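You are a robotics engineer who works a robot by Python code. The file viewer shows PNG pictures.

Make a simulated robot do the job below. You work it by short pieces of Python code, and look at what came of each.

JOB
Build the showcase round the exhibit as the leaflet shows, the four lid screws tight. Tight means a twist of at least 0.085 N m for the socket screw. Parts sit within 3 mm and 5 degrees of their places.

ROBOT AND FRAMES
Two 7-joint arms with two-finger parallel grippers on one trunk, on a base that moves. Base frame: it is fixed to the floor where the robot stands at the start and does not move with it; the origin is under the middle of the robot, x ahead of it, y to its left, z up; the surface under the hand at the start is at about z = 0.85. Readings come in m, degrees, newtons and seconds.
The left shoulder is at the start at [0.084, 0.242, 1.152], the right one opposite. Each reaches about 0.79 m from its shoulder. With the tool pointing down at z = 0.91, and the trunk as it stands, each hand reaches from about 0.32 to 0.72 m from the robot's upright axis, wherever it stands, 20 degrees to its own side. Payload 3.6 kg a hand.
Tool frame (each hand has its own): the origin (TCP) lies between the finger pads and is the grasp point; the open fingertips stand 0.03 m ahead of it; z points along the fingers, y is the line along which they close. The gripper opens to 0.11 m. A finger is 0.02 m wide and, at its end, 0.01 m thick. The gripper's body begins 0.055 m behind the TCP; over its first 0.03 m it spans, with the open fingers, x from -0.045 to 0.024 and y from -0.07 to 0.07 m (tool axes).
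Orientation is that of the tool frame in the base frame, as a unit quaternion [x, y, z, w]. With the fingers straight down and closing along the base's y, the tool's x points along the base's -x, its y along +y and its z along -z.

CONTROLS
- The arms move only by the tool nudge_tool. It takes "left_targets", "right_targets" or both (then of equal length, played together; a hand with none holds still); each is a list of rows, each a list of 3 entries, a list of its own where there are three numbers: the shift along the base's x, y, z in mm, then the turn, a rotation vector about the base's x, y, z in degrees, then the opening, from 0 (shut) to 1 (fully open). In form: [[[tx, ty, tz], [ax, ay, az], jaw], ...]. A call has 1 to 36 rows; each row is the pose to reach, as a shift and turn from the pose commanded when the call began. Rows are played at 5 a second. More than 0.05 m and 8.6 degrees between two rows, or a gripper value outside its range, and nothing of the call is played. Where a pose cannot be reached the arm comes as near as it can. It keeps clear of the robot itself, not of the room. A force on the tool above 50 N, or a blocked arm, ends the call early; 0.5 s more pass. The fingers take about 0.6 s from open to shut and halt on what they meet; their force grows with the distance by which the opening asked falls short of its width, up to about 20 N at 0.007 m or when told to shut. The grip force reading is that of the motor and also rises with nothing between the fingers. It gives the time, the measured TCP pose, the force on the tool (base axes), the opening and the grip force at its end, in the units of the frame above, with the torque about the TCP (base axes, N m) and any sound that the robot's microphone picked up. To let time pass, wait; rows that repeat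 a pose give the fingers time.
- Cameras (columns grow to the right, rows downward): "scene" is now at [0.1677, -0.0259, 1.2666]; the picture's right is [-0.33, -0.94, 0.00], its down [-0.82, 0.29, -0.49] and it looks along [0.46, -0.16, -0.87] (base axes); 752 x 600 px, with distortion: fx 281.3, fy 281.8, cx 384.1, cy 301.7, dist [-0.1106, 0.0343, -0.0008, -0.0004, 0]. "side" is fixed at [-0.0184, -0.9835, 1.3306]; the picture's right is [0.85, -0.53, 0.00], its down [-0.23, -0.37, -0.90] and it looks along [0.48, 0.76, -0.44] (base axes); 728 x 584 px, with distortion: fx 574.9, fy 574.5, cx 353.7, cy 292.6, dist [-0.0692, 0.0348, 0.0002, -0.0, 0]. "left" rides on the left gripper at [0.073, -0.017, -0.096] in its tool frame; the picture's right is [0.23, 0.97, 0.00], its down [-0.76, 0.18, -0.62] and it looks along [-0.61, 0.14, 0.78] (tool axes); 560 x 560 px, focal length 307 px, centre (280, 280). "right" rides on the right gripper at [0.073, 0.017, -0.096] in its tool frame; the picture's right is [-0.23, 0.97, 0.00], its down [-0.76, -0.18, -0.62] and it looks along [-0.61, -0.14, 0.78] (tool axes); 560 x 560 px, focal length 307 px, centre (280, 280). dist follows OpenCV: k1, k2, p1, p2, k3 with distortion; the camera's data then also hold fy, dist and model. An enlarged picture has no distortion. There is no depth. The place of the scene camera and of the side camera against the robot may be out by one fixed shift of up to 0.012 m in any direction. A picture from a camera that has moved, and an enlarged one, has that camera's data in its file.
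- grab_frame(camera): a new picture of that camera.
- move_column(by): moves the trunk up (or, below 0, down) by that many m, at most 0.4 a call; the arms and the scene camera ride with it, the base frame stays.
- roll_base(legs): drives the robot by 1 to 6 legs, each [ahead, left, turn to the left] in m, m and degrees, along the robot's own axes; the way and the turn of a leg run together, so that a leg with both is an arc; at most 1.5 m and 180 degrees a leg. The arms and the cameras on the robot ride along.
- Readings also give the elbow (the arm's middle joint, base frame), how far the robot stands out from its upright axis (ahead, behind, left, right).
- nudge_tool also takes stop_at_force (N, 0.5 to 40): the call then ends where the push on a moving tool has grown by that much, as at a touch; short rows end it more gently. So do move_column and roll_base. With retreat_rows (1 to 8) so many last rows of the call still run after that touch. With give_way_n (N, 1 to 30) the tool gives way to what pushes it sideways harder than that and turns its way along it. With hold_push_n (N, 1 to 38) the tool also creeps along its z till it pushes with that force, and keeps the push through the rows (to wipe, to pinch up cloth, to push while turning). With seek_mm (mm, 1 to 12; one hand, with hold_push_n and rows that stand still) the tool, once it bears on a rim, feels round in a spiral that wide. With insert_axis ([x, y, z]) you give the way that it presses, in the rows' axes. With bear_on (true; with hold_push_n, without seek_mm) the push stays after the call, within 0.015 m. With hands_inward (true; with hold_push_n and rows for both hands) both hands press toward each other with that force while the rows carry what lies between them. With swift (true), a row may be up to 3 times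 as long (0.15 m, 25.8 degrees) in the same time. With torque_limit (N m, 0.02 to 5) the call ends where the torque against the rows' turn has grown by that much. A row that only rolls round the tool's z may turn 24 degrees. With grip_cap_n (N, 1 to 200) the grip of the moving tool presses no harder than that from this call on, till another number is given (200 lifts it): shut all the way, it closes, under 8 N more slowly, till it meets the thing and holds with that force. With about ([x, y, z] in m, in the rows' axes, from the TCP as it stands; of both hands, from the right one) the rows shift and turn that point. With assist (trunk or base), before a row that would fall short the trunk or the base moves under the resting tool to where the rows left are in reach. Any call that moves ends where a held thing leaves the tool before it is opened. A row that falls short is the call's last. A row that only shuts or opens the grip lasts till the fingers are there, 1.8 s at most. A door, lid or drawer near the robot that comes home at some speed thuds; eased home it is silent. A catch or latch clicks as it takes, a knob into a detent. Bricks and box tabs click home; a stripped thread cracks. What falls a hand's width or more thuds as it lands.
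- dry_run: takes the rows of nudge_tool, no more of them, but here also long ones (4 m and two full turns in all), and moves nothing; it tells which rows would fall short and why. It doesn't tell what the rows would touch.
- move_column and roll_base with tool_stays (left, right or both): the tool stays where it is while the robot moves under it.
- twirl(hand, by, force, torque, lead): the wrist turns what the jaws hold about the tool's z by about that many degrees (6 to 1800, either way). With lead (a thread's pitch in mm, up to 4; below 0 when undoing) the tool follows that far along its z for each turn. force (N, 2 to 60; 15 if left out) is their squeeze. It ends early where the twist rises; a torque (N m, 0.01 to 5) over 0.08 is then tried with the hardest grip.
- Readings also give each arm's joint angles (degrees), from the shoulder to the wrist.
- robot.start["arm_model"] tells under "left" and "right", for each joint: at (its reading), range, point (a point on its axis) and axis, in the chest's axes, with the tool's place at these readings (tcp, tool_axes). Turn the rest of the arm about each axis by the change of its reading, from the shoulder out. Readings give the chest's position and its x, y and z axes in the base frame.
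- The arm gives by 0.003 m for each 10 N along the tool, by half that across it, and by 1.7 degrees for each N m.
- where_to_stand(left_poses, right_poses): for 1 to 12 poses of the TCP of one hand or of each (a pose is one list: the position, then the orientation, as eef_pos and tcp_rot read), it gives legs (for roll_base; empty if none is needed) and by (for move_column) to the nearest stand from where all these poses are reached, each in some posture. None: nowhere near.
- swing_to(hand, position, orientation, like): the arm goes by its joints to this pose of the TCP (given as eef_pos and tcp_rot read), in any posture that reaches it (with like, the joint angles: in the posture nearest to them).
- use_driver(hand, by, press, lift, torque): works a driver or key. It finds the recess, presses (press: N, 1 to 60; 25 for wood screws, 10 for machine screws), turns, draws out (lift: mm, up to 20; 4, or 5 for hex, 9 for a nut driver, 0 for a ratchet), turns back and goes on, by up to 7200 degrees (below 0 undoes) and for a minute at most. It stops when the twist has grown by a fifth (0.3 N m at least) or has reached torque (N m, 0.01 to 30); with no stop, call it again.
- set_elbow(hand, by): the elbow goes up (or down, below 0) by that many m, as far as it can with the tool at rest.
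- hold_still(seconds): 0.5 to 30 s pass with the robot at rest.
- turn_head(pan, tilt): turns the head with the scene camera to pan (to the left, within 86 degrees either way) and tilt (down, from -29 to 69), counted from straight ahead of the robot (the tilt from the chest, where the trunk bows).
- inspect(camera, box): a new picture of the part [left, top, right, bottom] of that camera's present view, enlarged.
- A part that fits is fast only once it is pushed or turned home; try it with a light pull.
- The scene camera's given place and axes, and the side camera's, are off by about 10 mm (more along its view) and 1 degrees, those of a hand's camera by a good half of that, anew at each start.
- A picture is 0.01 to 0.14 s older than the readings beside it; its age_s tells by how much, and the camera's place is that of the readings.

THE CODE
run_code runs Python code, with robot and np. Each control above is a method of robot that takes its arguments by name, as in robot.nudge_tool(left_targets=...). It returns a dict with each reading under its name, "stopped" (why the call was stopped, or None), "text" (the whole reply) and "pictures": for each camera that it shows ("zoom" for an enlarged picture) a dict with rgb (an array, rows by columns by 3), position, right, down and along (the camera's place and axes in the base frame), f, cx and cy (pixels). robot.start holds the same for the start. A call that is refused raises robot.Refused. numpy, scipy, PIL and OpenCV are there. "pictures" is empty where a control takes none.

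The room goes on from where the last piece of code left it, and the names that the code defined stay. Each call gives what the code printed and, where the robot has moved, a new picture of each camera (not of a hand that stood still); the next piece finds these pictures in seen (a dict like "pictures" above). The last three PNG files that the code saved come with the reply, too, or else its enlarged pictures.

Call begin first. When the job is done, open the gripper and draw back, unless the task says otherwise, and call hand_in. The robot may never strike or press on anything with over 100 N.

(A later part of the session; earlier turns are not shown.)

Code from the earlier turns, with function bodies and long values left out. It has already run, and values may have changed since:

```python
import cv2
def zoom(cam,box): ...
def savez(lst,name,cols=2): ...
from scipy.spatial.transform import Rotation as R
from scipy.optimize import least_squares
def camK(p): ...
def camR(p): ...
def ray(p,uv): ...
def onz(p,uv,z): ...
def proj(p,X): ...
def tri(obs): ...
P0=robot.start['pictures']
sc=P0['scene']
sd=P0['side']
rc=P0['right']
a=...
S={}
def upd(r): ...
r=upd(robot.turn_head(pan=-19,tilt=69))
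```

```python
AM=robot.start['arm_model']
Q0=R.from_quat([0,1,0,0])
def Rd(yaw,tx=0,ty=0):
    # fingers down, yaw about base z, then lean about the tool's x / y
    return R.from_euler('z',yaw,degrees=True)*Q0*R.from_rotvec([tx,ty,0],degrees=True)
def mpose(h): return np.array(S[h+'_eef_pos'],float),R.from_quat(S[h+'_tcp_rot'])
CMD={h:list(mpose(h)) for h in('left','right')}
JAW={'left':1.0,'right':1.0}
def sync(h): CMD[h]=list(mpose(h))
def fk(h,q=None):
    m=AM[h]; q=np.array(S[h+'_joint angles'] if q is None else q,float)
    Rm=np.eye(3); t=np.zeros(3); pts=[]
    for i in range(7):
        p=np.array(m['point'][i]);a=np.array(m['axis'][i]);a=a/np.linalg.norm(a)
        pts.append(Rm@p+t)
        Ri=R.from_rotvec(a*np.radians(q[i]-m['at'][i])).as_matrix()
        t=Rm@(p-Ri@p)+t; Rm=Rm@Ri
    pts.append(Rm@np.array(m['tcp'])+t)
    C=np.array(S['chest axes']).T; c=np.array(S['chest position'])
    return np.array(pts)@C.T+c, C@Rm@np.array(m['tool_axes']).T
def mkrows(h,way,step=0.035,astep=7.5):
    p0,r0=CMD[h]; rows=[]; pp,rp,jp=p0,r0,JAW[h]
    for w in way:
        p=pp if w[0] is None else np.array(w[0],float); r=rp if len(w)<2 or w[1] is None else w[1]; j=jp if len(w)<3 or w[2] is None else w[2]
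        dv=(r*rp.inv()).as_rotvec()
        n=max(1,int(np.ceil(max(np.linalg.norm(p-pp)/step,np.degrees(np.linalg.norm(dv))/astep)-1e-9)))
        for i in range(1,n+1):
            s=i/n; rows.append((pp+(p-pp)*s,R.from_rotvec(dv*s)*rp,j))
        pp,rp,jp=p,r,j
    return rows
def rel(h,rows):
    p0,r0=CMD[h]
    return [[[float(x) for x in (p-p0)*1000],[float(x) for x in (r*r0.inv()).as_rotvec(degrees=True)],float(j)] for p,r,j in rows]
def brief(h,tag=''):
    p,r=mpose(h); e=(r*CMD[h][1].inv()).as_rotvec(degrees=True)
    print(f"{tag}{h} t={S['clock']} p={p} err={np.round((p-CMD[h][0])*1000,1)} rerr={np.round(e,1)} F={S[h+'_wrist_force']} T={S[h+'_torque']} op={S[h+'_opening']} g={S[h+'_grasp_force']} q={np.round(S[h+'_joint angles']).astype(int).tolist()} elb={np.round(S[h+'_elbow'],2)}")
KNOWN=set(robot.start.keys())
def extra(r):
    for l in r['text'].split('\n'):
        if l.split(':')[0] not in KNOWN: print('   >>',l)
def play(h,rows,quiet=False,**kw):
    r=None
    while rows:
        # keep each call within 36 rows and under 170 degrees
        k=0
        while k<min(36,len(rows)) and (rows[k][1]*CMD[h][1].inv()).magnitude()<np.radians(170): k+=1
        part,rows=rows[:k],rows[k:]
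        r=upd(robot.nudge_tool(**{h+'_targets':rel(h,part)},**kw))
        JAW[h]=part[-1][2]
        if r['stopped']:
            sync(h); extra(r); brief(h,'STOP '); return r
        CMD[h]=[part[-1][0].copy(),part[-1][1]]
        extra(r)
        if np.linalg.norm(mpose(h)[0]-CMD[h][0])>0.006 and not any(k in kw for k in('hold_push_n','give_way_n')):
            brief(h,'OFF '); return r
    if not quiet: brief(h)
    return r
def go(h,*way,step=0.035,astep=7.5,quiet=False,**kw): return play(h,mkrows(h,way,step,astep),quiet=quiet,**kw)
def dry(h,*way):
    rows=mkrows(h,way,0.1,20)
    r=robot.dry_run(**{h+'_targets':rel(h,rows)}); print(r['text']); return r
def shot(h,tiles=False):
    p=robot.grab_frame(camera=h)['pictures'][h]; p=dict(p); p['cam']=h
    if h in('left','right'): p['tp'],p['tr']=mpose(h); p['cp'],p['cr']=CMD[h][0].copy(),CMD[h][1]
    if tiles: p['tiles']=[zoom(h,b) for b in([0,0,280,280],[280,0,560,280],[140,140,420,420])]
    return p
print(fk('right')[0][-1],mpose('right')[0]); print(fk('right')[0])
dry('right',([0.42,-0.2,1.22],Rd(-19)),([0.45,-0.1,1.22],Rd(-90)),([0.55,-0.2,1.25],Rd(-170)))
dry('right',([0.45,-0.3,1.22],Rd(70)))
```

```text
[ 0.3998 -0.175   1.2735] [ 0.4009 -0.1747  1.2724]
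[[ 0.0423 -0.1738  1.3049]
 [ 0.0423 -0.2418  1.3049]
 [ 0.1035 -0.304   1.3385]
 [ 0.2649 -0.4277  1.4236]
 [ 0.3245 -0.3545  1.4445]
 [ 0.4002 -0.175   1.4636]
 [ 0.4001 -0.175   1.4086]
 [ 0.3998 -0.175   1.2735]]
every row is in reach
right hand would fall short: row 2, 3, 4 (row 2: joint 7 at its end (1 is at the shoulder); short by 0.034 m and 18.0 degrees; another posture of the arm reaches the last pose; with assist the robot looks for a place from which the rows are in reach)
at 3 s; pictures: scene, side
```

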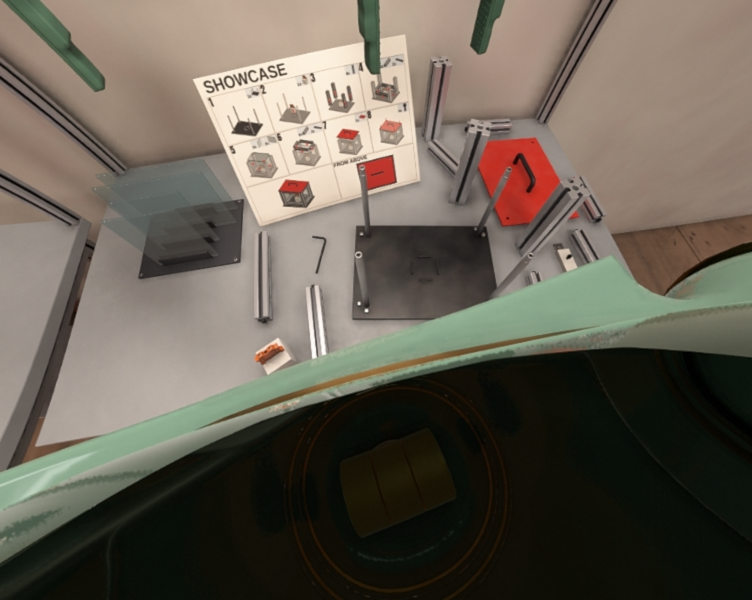

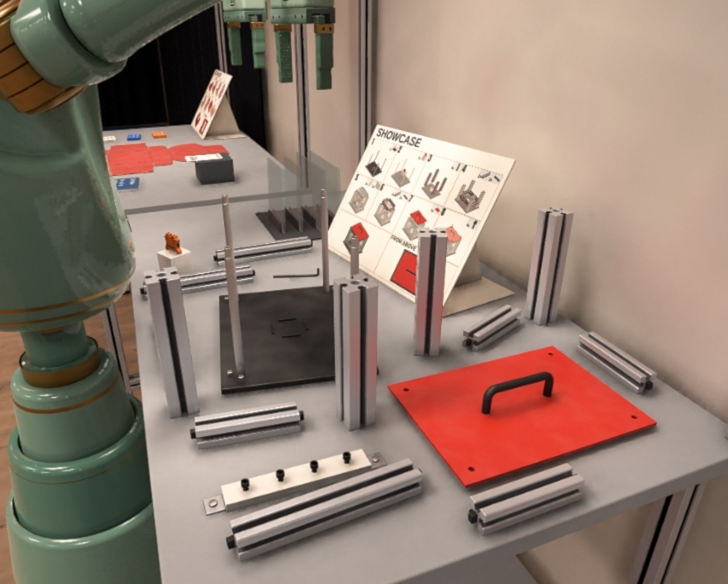

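```python
def nominal_cam(p,tp,tr):
    return tr.inv().apply(np.array(p['position'])-tp), tr.inv()*R.from_matrix(camR(p))
HE={}
for h in('left','right'):
    tp,tr=np.array(robot.start[h+'_eef_pos']),R.from_quat(robot.start[h+'_tcp_rot'])
    HE[h]=nominal_cam(P0[h],tp,tr); print(h,HE[h][0],HE[h][1].as_matrix().T)
HE0=dict(HE)
def lookpos(h,T,dist,rot,uv=(280,150)):
    v=np.array([(uv[0]-280)/307.2,(uv[1]-280)/307.2,1]);v/=np.linalg.norm(v)
    return np.array(T)-(rot*HE[h][1]).apply(v)*dist-rot.apply(HE[h][0])
plan=[]
T=np.array([0.36,-0.2,1.0])
for yaw,tx,ty,d in [(-19,0,0,0.33),(-19,0,25,0.33),(-19,20,10,0.33),(-19,-20,10,0.33),(-60,0,10,0.30),(-109,0,0,0.33),(-109,0,25,0.33),(-109,20,10,0.32),(-109,-15,10,0.32),(-150,0,10,0.32),(-199,0,15,0.33),(-199,15,25,0.33),(-240,0,20,0.33)]:
    rot=Rd(yaw,tx,ty); p=lookpos('right',T,d,rot); plan.append((p,rot)); print(yaw,tx,ty,p)
for i in range(1,len(plan)+1,4): pass
r=dry('right',*plan[:7]); 
```

```text
left [ 0.0742 -0.0167 -0.0962] [[ 0.2285  0.9735  0.0029]
 [-0.7602  0.1803 -0.6242]
 [-0.6082  0.1404  0.7813]]
right [ 0.0718  0.0177 -0.0952] [[-0.2254  0.9743 -0.0026]
 [-0.7607 -0.1776 -0.6243]
 [-0.6087 -0.1387  0.7812]]
-19 0 0 [ 0.346  -0.1935  1.2225]
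-19 0 25 [ 0.4363 -0.2246  1.2082]
-19 20 10 [ 0.4067 -0.1339  1.2078]
-19 -20 10 [ 0.3572 -0.278   1.2089]
-60 0 10 [ 0.373  -0.2228  1.192 ]
-109 0 0 [ 0.3665 -0.186   1.2225]
-109 0 25 [ 0.3354 -0.2763  1.2082]
-109 20 10 [ 0.4221 -0.2464  1.1987]
-109 -15 10 [ 0.301  -0.2051  1.2049]
-150 0 10 [ 0.3393 -0.2131  1.2119]
-199 0 15 [ 0.3191 -0.1876  1.2189]
-199 15 25 [ 0.2664 -0.2293  1.2003]
-240 0 20 [ 0.3278 -0.1474  1.2143]
every row is in reach
at 3 s; pictures: scene, side
```

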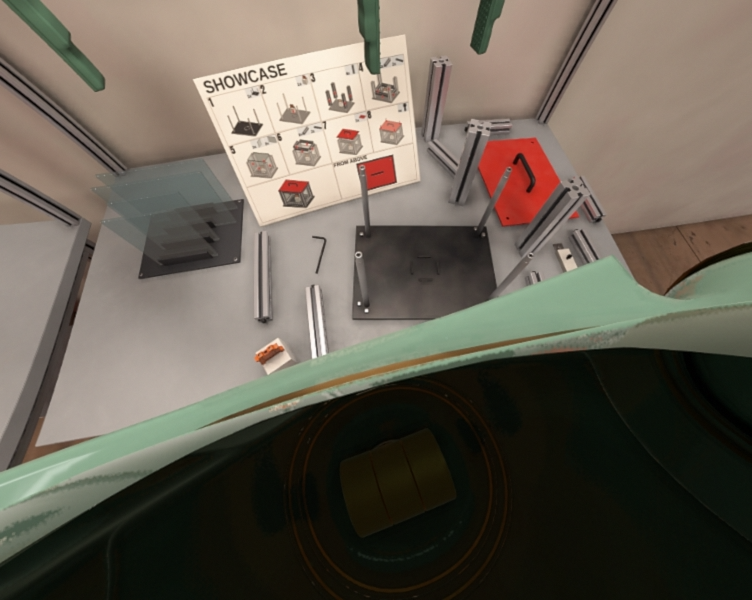

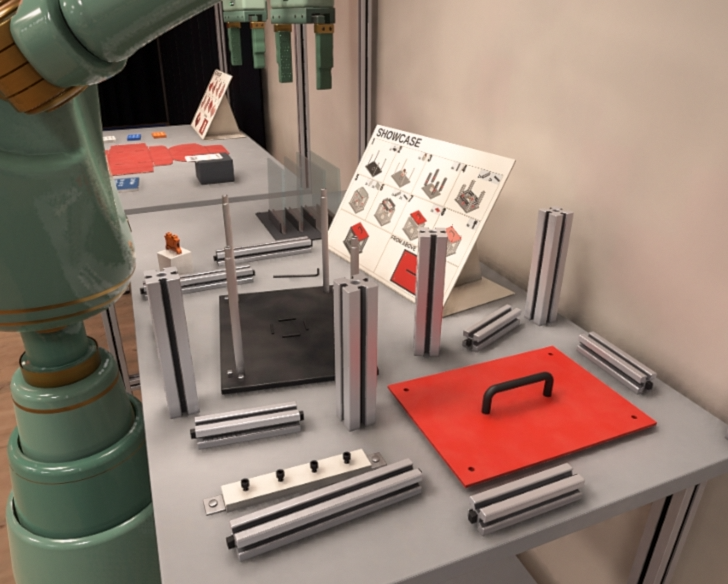

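```python
V=[]
for p,rot in plan[:9]:
    r=go('right',(p,rot))
    if r['stopped']: break
    v=shot('right',tiles=True); V.append(v)
    a,b=nominal_cam(v,v['tp'],v['tr']); c,d=nominal_cam(v,v['cp'],v['cr'])
    print('    cam in meas',a,(b*HE0['right'][1].inv()).as_rotvec(degrees=True).round(2),' in cmd',c,(d*HE0['right'][1].inv()).as_rotvec(degrees=True).round(2))
savez([v['rgb'] for v in V],'a.png',3)
```

```text
>> right joints allow a turn about the tool's z of: [320.0, -50.0]
right t=4.5 p=[ 0.3444 -0.1935  1.2232] err=[-1.6 -0.   0.7] rerr=[-0.1 -0.3 -0.5] F=[0.6, -0.4, 1.0] T=[0.0, -0.03, 0.02] op=0.1102 g=0.2 q=[116, 51, -94, 126, -108, 114, -122] elb=[ 0.25 -0.46  1.39]
    cam in meas [ 0.0729  0.016  -0.0963] [0.12 0.12 0.02]  in cmd [ 0.0749  0.016  -0.0966] [ 0.06 -0.22  0.47]
   >> right joints allow a turn about the tool's z of: [350.0, -10.0]
right t=5.9 p=[ 0.4342 -0.2239  1.2095] err=[-2.1  0.7  1.3] rerr=[0.  0.1 0. ] F=[-0.8, -0.1, 0.2] T=[0.01, -0.05, -0.01] op=0.1102 g=0.1 q=[112, 42, -104, 87, -98, 126, -160] elb=[ 0.28 -0.43  1.38]
    cam in meas [ 0.071   0.0159 -0.0967] [0.08 0.19 0.03]  in cmd [ 0.0734  0.0158 -0.0971] [0.06 0.25 0.01]
   >> right joints allow a turn about the tool's z of: [330.0, -30.0]
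right t=7.2 p=[ 0.4065 -0.1345  1.2089] err=[-0.2 -0.6  1.1] rerr=[-0.4 -0.2 -0. ] F=[-0.1, -0.2, -0.3] T=[-0.01, -0.01, 0.01] op=0.1102 g=0.1 q=[117, 23, -107, 94, -107, 128, -139] elb=[ 0.32 -0.34  1.42]
    cam in meas [ 0.0722  0.0176 -0.0946] [-0.03  0.21  0.16]  in cmd [ 0.0728  0.0175 -0.095 ] [ 0.29 -0.06  0.37]
   >> right joints allow a turn about the tool's z of: [310.0, -20.0]
right t=8.9 p=[ 0.3546 -0.278   1.2092] err=[-2.6  0.   0.3] rerr=[-0.2 -0.2 -0.1] F=[0.8, 0.2, -0.2] T=[-0.02, 0.0, -0.02] op=0.1102 g=0.0 q=[108, 75, -90, 121, -95, 103, -146] elb=[ 0.15 -0.54  1.33]
    cam in meas [ 0.0714  0.017  -0.0954] [ 0.05 -0.03  0.12]  in cmd [ 0.0743  0.0165 -0.0952] [ 0.17 -0.29  0.2 ]
   >> right joints allow a turn about the tool's z of: [270.0, -80.0]
right t=10.7 p=[ 0.372  -0.2228  1.1938] err=[-1.   0.   1.8] rerr=[ 0.1  0.3 -0. ] F=[0.4, 0.0, -0.2] T=[0.04, -0.01, 0.06] op=0.1102 g=0.1 q=[107, 58, -92, 119, -105, 109, -93] elb=[ 0.23 -0.49  1.35]
    cam in meas [ 0.0725  0.017  -0.094 ] [ 0.11 -0.03  0.29]  in cmd [ 0.073   0.0165 -0.0959] [0.31 0.19 0.34]
   >> right joints allow a turn about the tool's z of: [230.0, -140.0]
right t=12.5 p=[ 0.3657 -0.1855  1.2222] err=[-0.8  0.5 -0.3] rerr=[-0.3 -0.   0. ] F=[-0.5, 0.1, -0.2] T=[0.02, 0.03, 0.01] op=0.1102 g=0.1 q=[111, 48, -89, 122, -112, 118, -36] elb=[ 0.26 -0.45  1.38]
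    cam in meas [ 0.0723  0.0182 -0.096 ] [0.23 0.07 0.09]  in cmd [ 0.0729  0.017  -0.0955] [ 0.11 -0.16  0.05]
   >> right joints allow a turn about the tool's z of: [220.0, -120.0]
right t=13.8 p=[ 0.3338 -0.2767  1.2083] err=[-1.6 -0.4  0.1] rerr=[ 0.2 -0.   0.2] F=[0.2, -0.5, -0.5] T=[0.04, -0.02, 0.0] op=0.1102 g=0.1 q=[100, 84, -80, 132, -97, 93, -49] elb=[ 0.1  -0.55  1.32]
    cam in meas [ 0.0735  0.0173 -0.0973] [0.13 0.14 0.14]  in cmd [ 0.0725  0.0159 -0.098 ] [0.23 0.3  0.  ]
   >> right joints allow a turn about the tool's z of: [240.0, -100.0]
right t=15.1 p=[ 0.4211 -0.247   1.1979] err=[-1.  -0.6 -0.8] rerr=[-0.1  0.2  0.2] F=[-0.4, -0.3, 1.0] T=[0.0, -0.01, 0.0] op=0.1102 g=0.1 q=[102, 54, -90, 98, -102, 119, -65] elb=[ 0.25 -0.48  1.34]
    cam in meas [ 0.0725  0.0173 -0.0965] [0.11 0.09 0.13]  in cmd [ 0.0717  0.017  -0.0954] [ 0.28 -0.08  0.  ]
   >> right hand out of reach, approached as far as the arm can: row 5 (row 5: joint 4 at its end (1 is at the shoulder); short by 0.015 m and 4.0 degrees)
   >> right joints allow a turn about the tool's z of: [230.0, -150.0]
OFF right t=16.6 p=[ 0.3157 -0.2103  1.2044] err=[14.7 -5.2 -0.5] rerr=[0.9 3.9 0.4] F=[0.7, 0.4, -0.2] T=[0.01, 0.02, -0.04] op=0.1102 g=0.0 q=[104, 63, -82, 144, -120, 108, -24] elb=[ 0.2  -0.51  1.35]
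    cam in meas [ 0.0726  0.0175 -0.0956] [0.1  0.29 0.13]  in cmd [ 0.0726  0.0393 -0.0892] [ 4.11 -0.06  0.32]
at 17 s; pictures: scene, right, side, a.png
```

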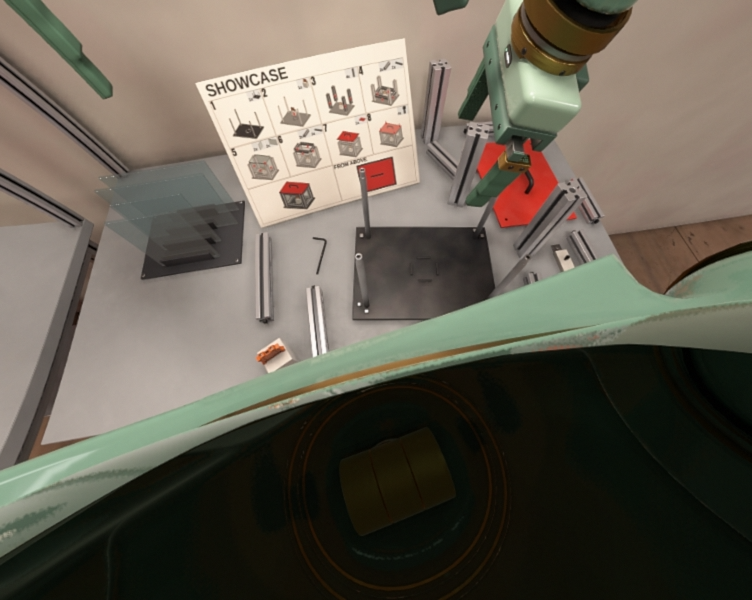

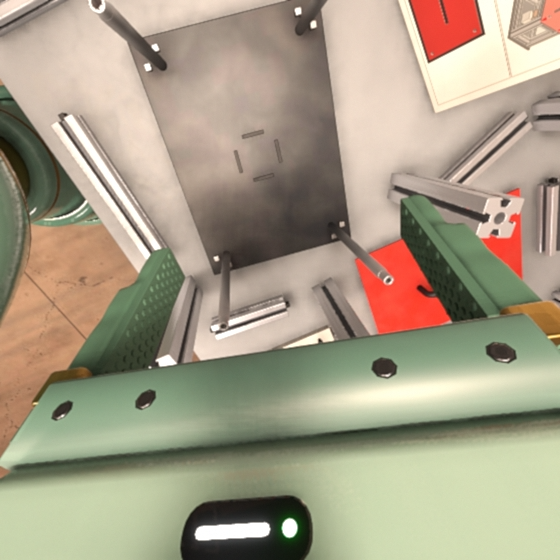

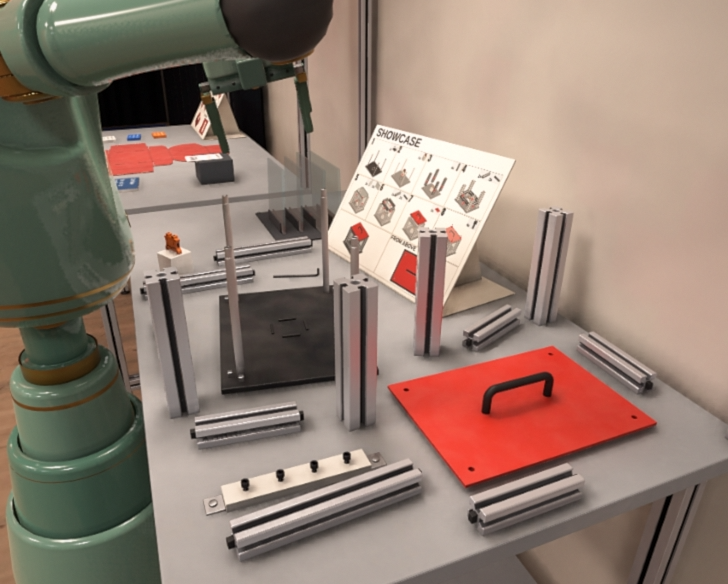

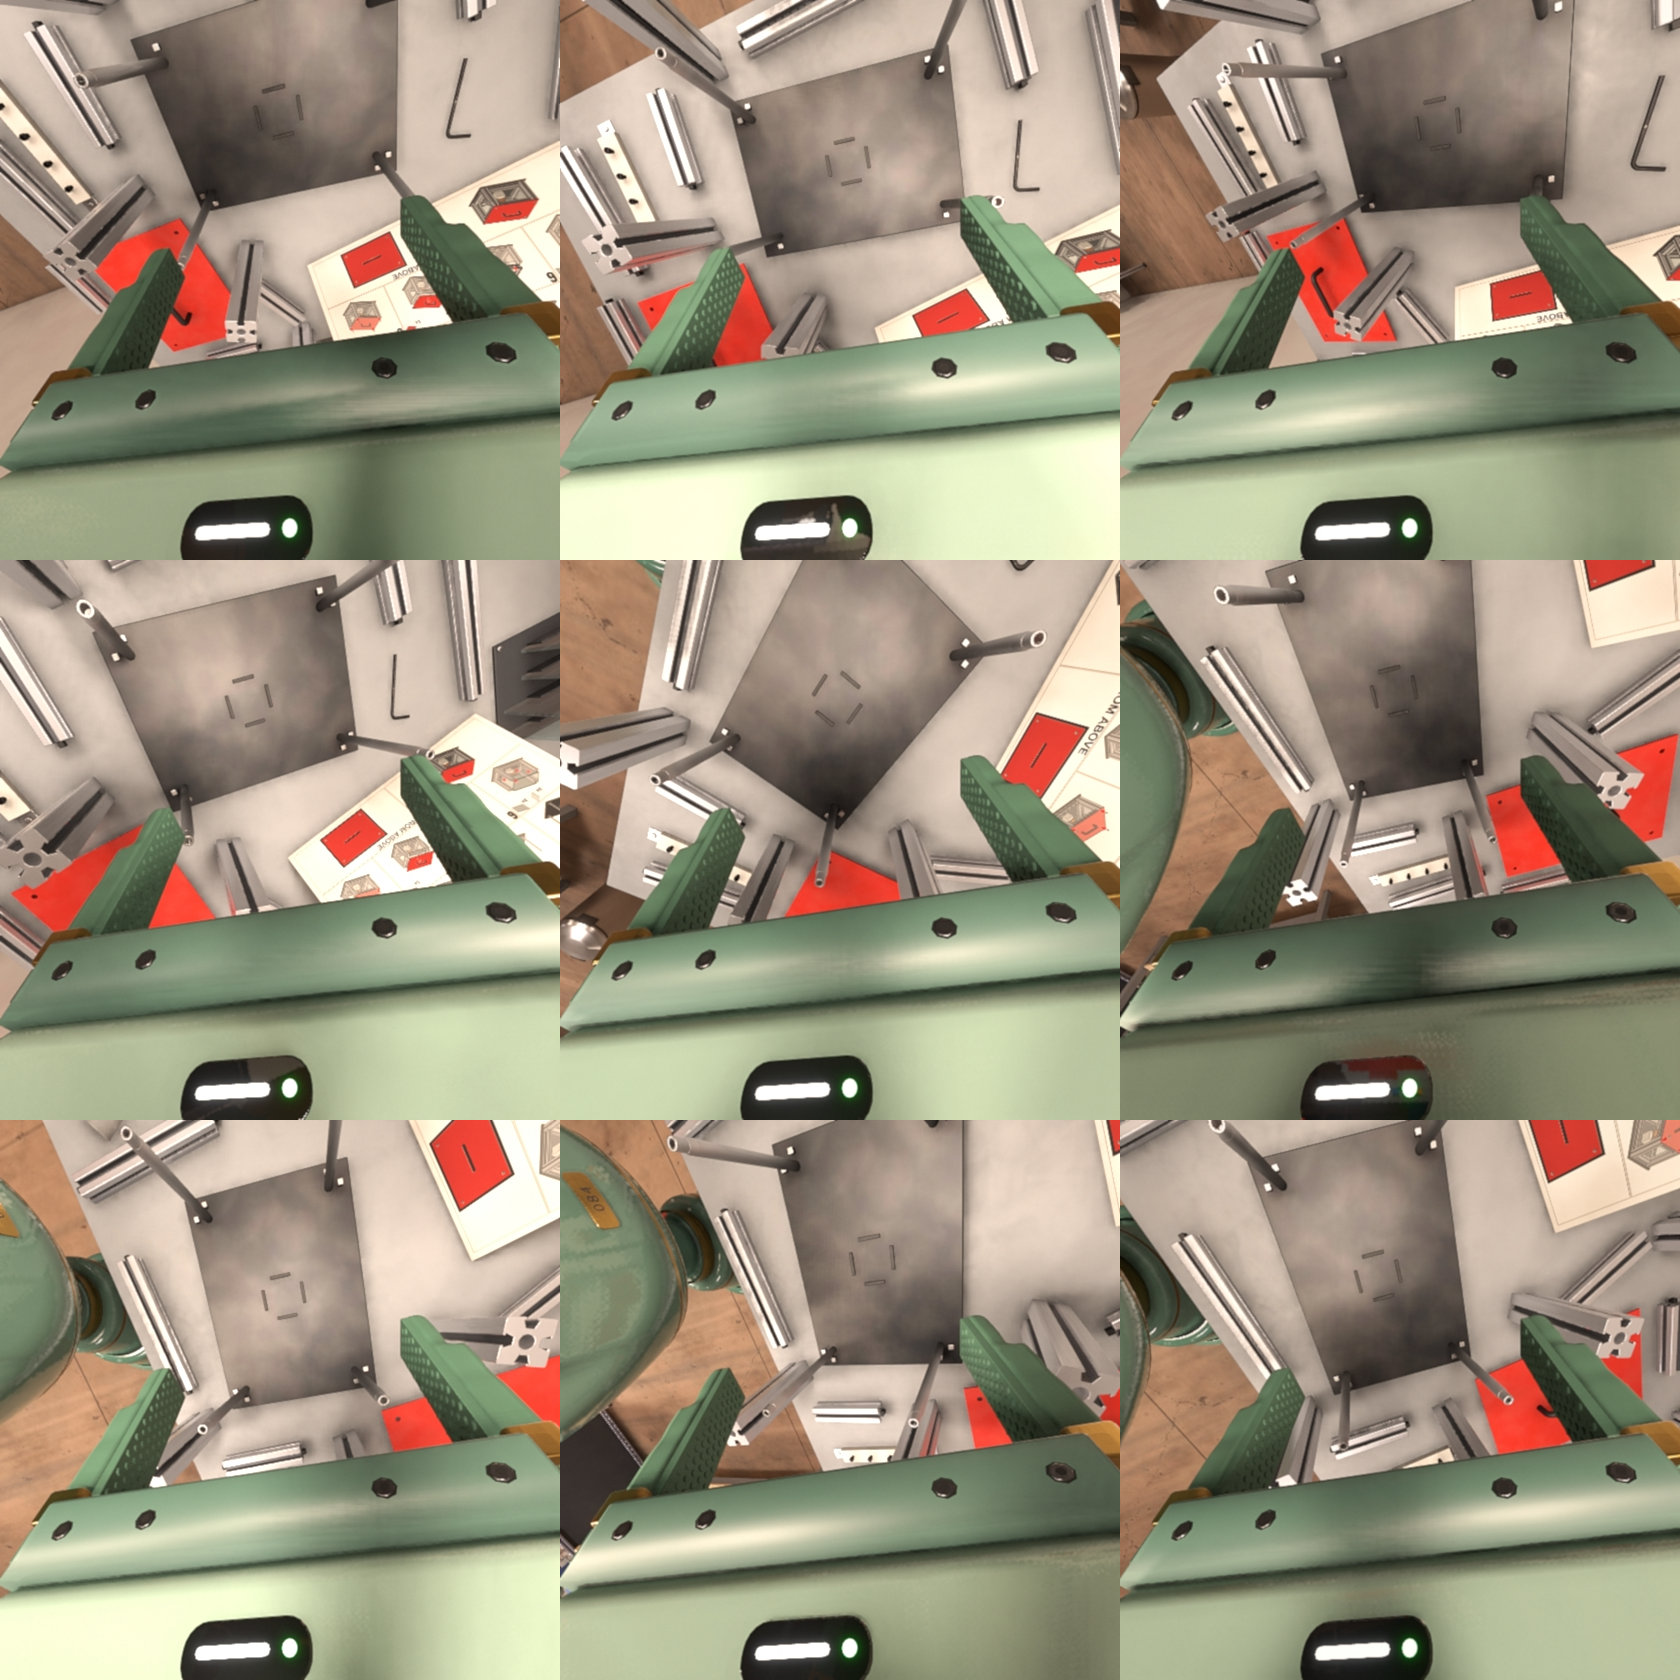

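```python
KNOWN|={"right joints allow a turn about the tool's z of","left joints allow a turn about the tool's z of"}
def cpose(h,p=None):
    # tool pose from the hand camera's given place (steadier than the noisy TCP reading)
    if p is None: p=robot.grab_frame(camera=h)['pictures'][h]
    r=R.from_matrix(camR(p))*HE0[h][1].inv()
    return np.array(p['position'])-r.apply(HE0[h][0]), r
ms=[nominal_cam(v,v['tp'],v['tr']) for v in V]
HE0['right']=(np.mean([m[0] for m in ms],0),R.concatenate([m[1] for m in ms]).mean()); print(HE0['right'][0],HE0['right'][1].as_matrix().T)
CMD['right']=list(cpose('right'))
for p,rot in [([0.40,-0.25,1.2],Rd(-150,0,10)),([0.42,-0.2,1.22],Rd(-199,0,0)),([0.40,-0.2,1.2],Rd(-199,10,15)),([0.42,-0.25,1.17],Rd(-240,0,10)),([0.42,-0.25,1.15],Rd(-289,0,0)),([0.42,-0.2,1.2],Rd(-289,0,20))]:
    r=go('right',(p,rot))
    if r['stopped']: break
    v=shot('right',tiles=True); V.append(v)
    a,b=nominal_cam(v,v['tp'],v['tr']); c,d=nominal_cam(v,v['cp'],v['cr'])
    print('    cam in meas',a,(b*HE0['right'][1].inv()).as_rotvec(degrees=True).round(2),' in cmd',c,(d*HE0['right'][1].inv()).as_rotvec(degrees=True).round(2))
savez([v['rgb'] for v in V[9:]],'a.png',3)
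```

```text
[ 0.0723  0.0171 -0.0958] [[-0.2275  0.9738 -0.0004]
 [-0.7616 -0.1782 -0.6231]
 [-0.6068 -0.1414  0.7822]]
right t=18.4 p=[ 0.3971 -0.2515  1.2004] err=[-2.9 -1.5  0.4] rerr=[ 0.1 -0.1 -0.3] F=[0.8, -0.4, 0.7] T=[0.03, 0.0, -0.01] op=0.1102 g=0.0 q=[99, 62, -82, 123, -122, 111, -4] elb=[ 0.21 -0.5   1.34]
    cam in meas [ 0.0751  0.0164 -0.0957] [ 0.1  -0.03 -0.05]  in cmd [ 0.0716  0.0167 -0.0968] [0.1  0.07 0.29]
right t=20.2 p=[ 0.4168 -0.1998  1.2199] err=[-3.2  0.2 -0.1] rerr=[-0.1  0.  -0.2] F=[-0.1, -0.2, 1.0] T=[-0.02, 0.01, 0.0] op=0.1102 g=0.0 q=[100, 46, -80, 110, -126, 128, 40] elb=[ 0.28 -0.44  1.35]
    cam in meas [ 0.0748  0.0178 -0.0955] [ 0.11 -0.02  0.06]  in cmd [ 0.0716  0.0187 -0.0955] [-0.01  0.    0.29]
right t=21.2 p=[ 0.3987 -0.2002  1.2017] err=[-1.3 -0.2  1.7] rerr=[ 0.1 -0.2 -0.4] F=[0.9, -0.6, -0.2] T=[0.04, -0.01, -0.02] op=0.1102 g=0.1 q=[92, 55, -74, 130, -134, 114, 56] elb=[ 0.24 -0.48  1.32]
    cam in meas [ 0.0722  0.0171 -0.0952] [ 0.01 -0.02  0.03]  in cmd [ 0.071   0.018  -0.0975] [0.1  0.23 0.39]
right t=23.0 p=[ 0.4186 -0.2489  1.1718] err=[-1.4  1.1  1.8] rerr=[-0.2 -0.  -0.6] F=[0.0, 0.0, -0.2] T=[0.04, 0.0, -0.01] op=0.1102 g=0.0 q=[93, 52, -81, 117, -142, 131, 77] elb=[ 0.26 -0.47  1.32]
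    cam in meas [ 0.0735  0.0179 -0.0949] [-0.12 -0.08 -0.18]  in cmd [ 0.0718  0.019  -0.0972] [-0.28  0.06  0.35]
right t=24.8 p=[ 0.4176 -0.2498  1.1508] err=[-2.4  0.2  0.8] rerr=[-0.  -0.  -0.4] F=[-0.3, -0.2, 0.5] T=[0.0, 0.0, 0.01] op=0.1102 g=0.0 q=[78, 52, -66, 114, -142, 132, 120] elb=[ 0.25 -0.47  1.27]
    cam in meas [ 0.0731  0.0157 -0.0975] [-0.   -0.13 -0.08]  in cmd [ 0.0736  0.0186 -0.0983] [-0.   -0.13  0.29]
right t=25.8 p=[ 0.4169 -0.1974  1.1997] err=[-3.1  2.6 -0.3] rerr=[-0.4  0.2 -0.2] F=[-1.0, -0.4, -1.1] T=[-0.01, -0.04, 0.04] op=0.1102 g=0.0 q=[105, 35, -93, 104, -139, 146, 120] elb=[ 0.31 -0.4   1.37]
    cam in meas [ 0.0733  0.0148 -0.0943] [-0.05 -0.19 -0.01]  in cmd [ 0.0711  0.0185 -0.0951] [-0.22  0.24  0.16]
at 26 s; pictures: scene, right, side, a.png
```

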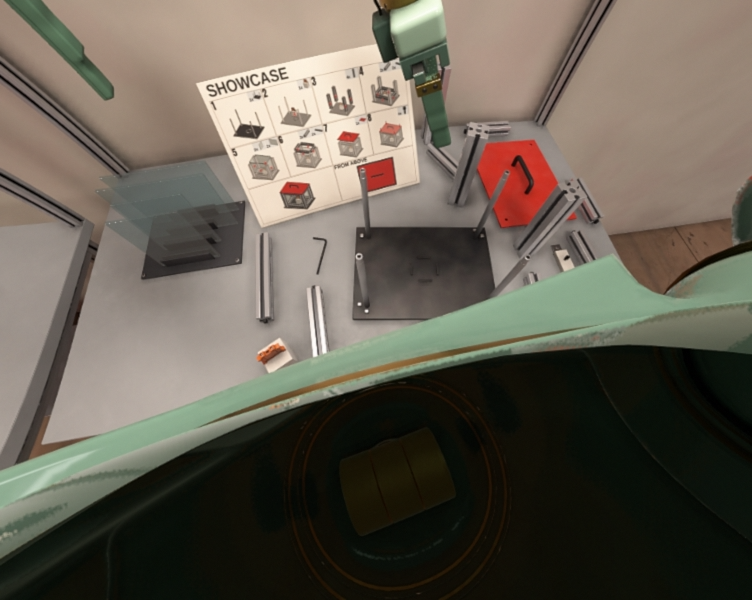

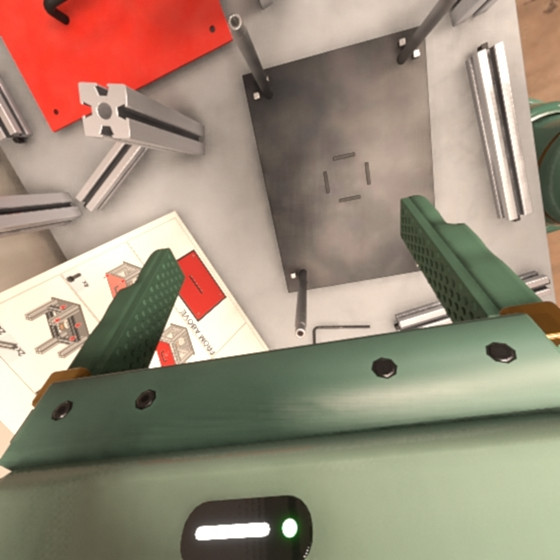

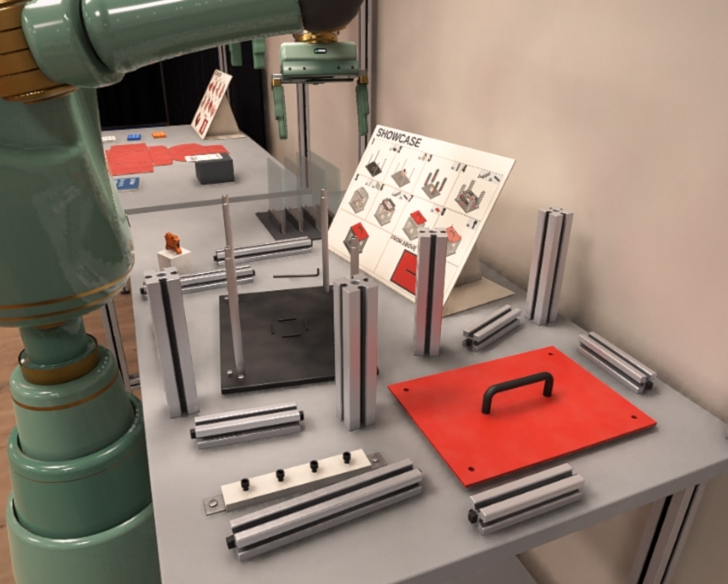

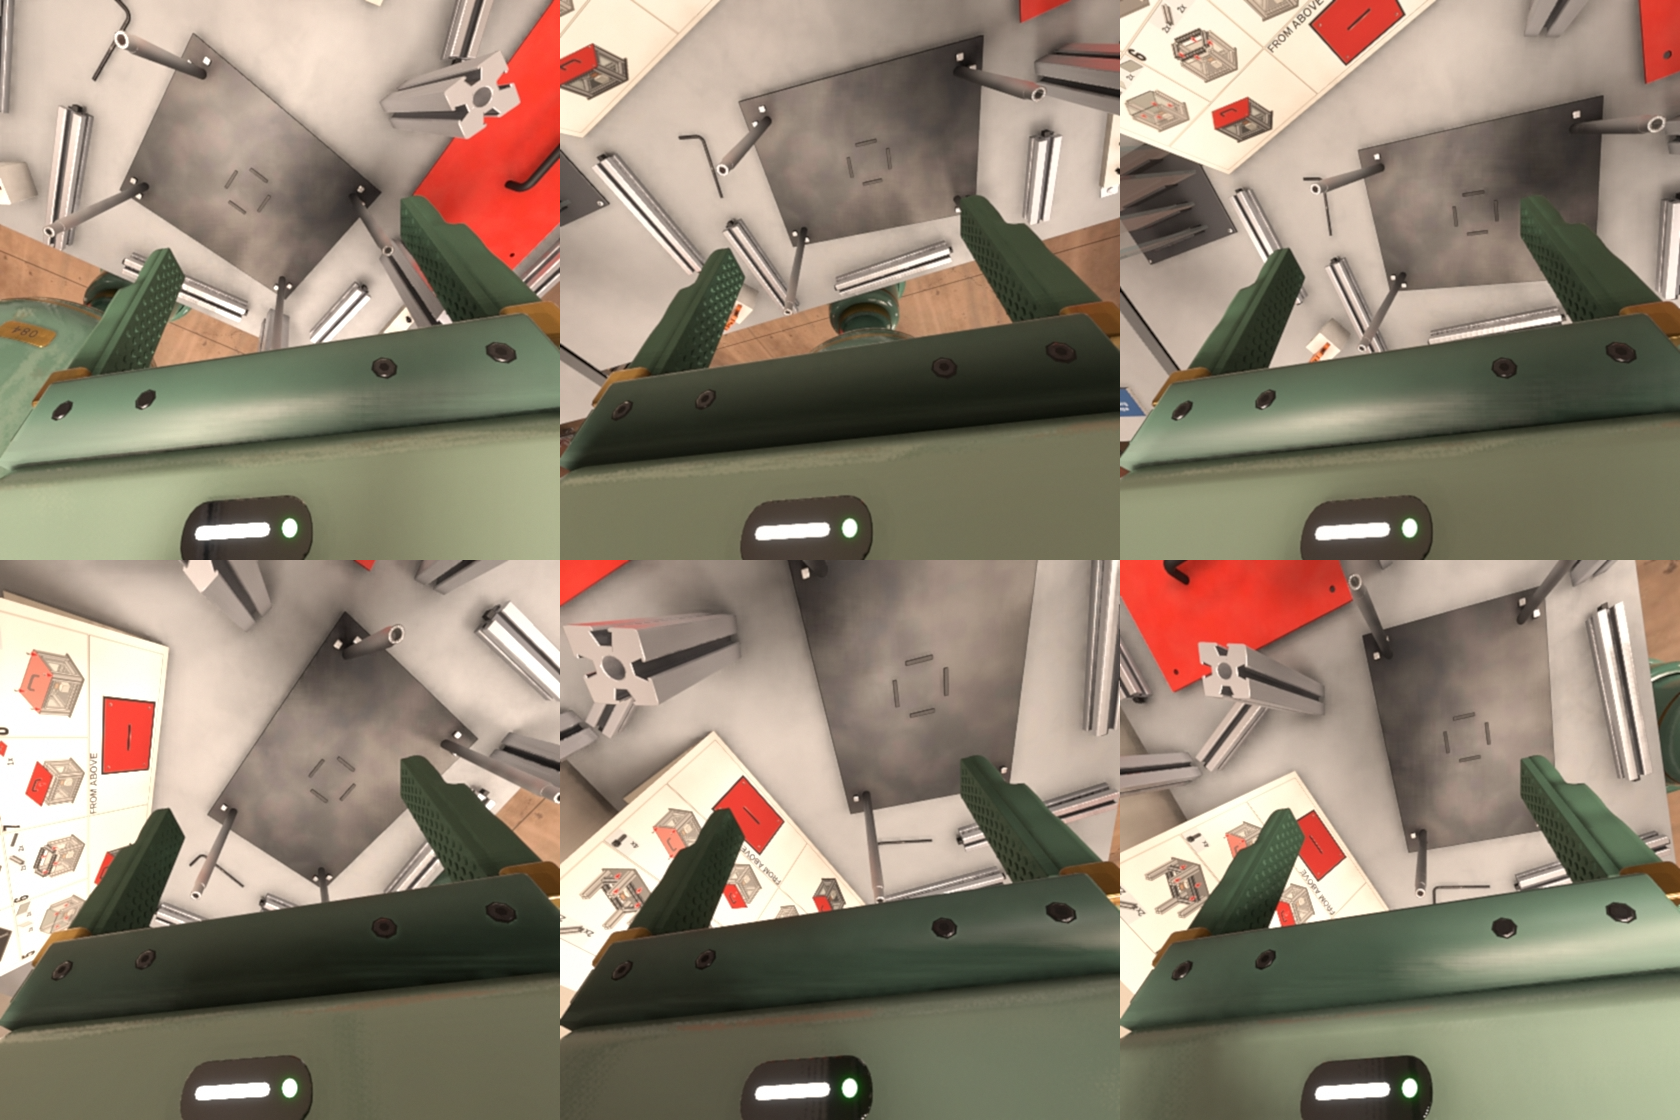

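```python
v=V[1]; t=v['tiles'][0]; print({k:t[k] for k in('f','cx','cy')},t['rgb'].shape, {k:v['tiles'][1][k] for k in('f','cx','cy')})
g1=cv2.cvtColor(v['rgb'][:280,:280],cv2.COLOR_RGB2GRAY).astype(np.float32)
g2=cv2.resize(cv2.cvtColor(t['rgb'],cv2.COLOR_RGB2GRAY),(280,280),interpolation=cv2.INTER_AREA).astype(np.float32)
print(cv2.phaseCorrelate(g1,g2,cv2.createHanningWindow((280,280),cv2.CV_32F)))
picks=[dict(NR=(81,80),C=(279,111)),dict(NR=(101,53),FL=(438,201),C=(289,161)),dict(NR=(106,70),FR=(176,244),C=(319,124)),
dict(NR=(84,47),FR=(188,282),FL=(431,194),C=(248,141)),dict(NR=(96,219),FR=(260,323),FL=(478,77),C=(278,139)),
dict(NL=(102,35),NR=(225,301),FR=(372,280),C=(274,130)),dict(NL=(126,13),NR=(203,310),FR=(384,280),C=(284,176)),dict(NL=(114,23),FR=(354,302),C=(312,140)),
dict(NL=(96,5),NR=(223,327),FR=(388,280),C=(258,155)),dict(FL=(122,39),NL=(50,231),FR=(387,249),C=(248,190)),dict(FL=(163,170),NL=(229,308),FR=(478,94),C=(309,162)),
dict(FL=(196,189),NL=(243,348),FR=(537,124),C=(356,213)),dict(FR=(397,74),FL=(198,332),C=(332,219)),dict(FL=(320,340),C=(361,126)),dict(FR=(236,21),FL=(301,332),C=(347,178))]
COR={'left':np.zeros(6),'right':np.zeros(6),'side':np.zeros(6),'scene':np.zeros(6)}
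def corr(p,c):
    Rm=camR(p); q=dict(p); q['position']=np.array(p['position'])+Rm@c[:3]
    R2=Rm@R.from_rotvec(c[3:]).as_matrix(); q['right'],q['down'],q['along']=R2.T; return q
def fproj(p,X):
    Y=(np.atleast_2d(X)-p['position'])@camR(p); return np.stack([p['f']*Y[:,0]/Y[:,2]+p['cx'],p.get('fy',p['f'])*Y[:,1]/Y[:,2]+p['cy']],1)
names=['NL','NR','FL','FR','C']
X0=np.array([tri([(V[i],pk[n]) for i,pk in enumerate(picks) if n in pk])[0] for n in names])
def res(x):
    X=x[6:].reshape(-1,3); o=[]
    for v,pk in zip(V,picks):
        q=corr(v,x[:6])
        for n,uv in pk.items(): o+=list(fproj(q,X[names.index(n)])[0]-np.array(uv)-0.5)
    return np.array(o)
s=least_squares(res,np.r_[np.zeros(6),X0.ravel()],loss='soft_l1')
print(np.std(res(np.r_[np.zeros(6),X0.ravel()])),np.std(s.fun),s.x[:3]*1000,np.degrees(s.x[3:6])); X=s.x[6:].reshape(-1,3); print(X)
COR['right']=s.x[:6].copy(); PT=dict(zip(names,X))
for a,b in [('NL','NR'),('FL','FR'),('NL','FL'),('NR','FR')]: d=PT[b]-PT[a]; print(a,b,np.linalg.norm(d),np.degrees(np.arctan2(d[1],d[0])))
```

```text
{'f': 614.4, 'cx': 560.0, 'cy': 560.0} (560, 560, 3) {'f': 614.4, 'cx': 0.0, 'cy': 560.0}
((-0.10005594343832058, 0.01350916458818574), 0.9125676009758019)
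2.234899977188586 1.180320786934364 [-0.8345  0.2181 -4.525 ] [ 0.5062 -0.2808 -0.5855]
[[ 0.3035 -0.0543  1.0591]
 [ 0.221  -0.29    1.0589]
 [ 0.4641 -0.11    1.0592]
 [ 0.3818 -0.3453  1.0591]
 [ 0.343  -0.1993  0.858 ]]
NL NR 0.24975444015399906 -109.283200068783
FL FR 0.24934858021625306 -109.27615137922749
NL FL 0.16999222068484057 -19.12242741633497
NR FR 0.17002467550017342 -18.985720681438515
at 26 s; pictures: none, as the robot has not moved
```

```python
def sample(p,Xs,fill=0):
    # p: corrected picture; Xs: (...,3)
    sh=Xs.shape[:-1]; Y=(Xs.reshape(-1,3)-p['position'])@camR(p)
    x=Y[:,0]/Y[:,2]; y=Y[:,1]/Y[:,2]
    if 'dist' in p:
        k1,k2,p1,p2,k3=p['dist']; r2=x*x+y*y; k=1+k1*r2+k2*r2*r2+k3*r2**3
        x,y=x*k+2*p1*x*y+p2*(r2+2*x*x),y*k+p1*(r2+2*y*y)+2*p2*x*y
    u=p['f']*x+p['cx']-0.5; w=p.get('fy',p['f'])*y+p['cy']-0.5
    ok=(Y[:,2]>0)&(u>=0)&(w>=0)&(u<=p['rgb'].shape[1]-1)&(w<=p['rgb'].shape[0]-1)
    im=cv2.remap(p['rgb'],u.reshape(sh).astype(np.float32),w.reshape(sh).astype(np.float32),cv2.INTER_CUBIC)
    ok=ok.reshape(sh); im[~ok]=fill
    return im,ok
def C(p,cam=None): return corr(p,COR[cam or p['cam']])
def grid(c,ex,ey,w,h,res):
    # ex: picture's right, ey: picture's down
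    a=(np.arange(int(round(w/res)))+0.5)*res-w/2; b=(np.arange(int(round(h/res)))+0.5)*res-h/2
    return np.array(c)+a[None,:,None]*np.array(ex)+b[:,None,None]*np.array(ey)
def plane(v,c,ex,ey,w,h,res):
    G=grid(c,ex,ey,w,h,res); im,ok=sample(C(v),G)
    for t in v.get('tiles',[]):
        i2,o2=sample(C(t,v['cam']),G); im[o2]=i2[o2]; ok|=o2
    return im,ok
YAW=-19.2
def axes(yaw):
    a=np.radians(yaw); return np.array([np.cos(a),np.sin(a),0]),np.array([-np.sin(a),np.cos(a),0])
def top(v,c,w,h=None,res=1e-4,yaw=None):
    # seen from above: up = u (ahead), left = v
    U,W=axes(YAW if yaw is None else yaw); return plane(v,c,-W,-U,w,h or w,res)
ims=[]
for n in ['NL','NR','FL','FR']:
    for v,pk in zip(V,picks):
        if n in pk: ims.append(top(v,PT[n],0.016)[0])
savez(ims,'a.png',9)
savez([top(v,PT['C'],0.07,res=2.5e-4)[0] for v in V],'b.png',5)
```

```text
at 26 s; pictures: a.png, b.png
```

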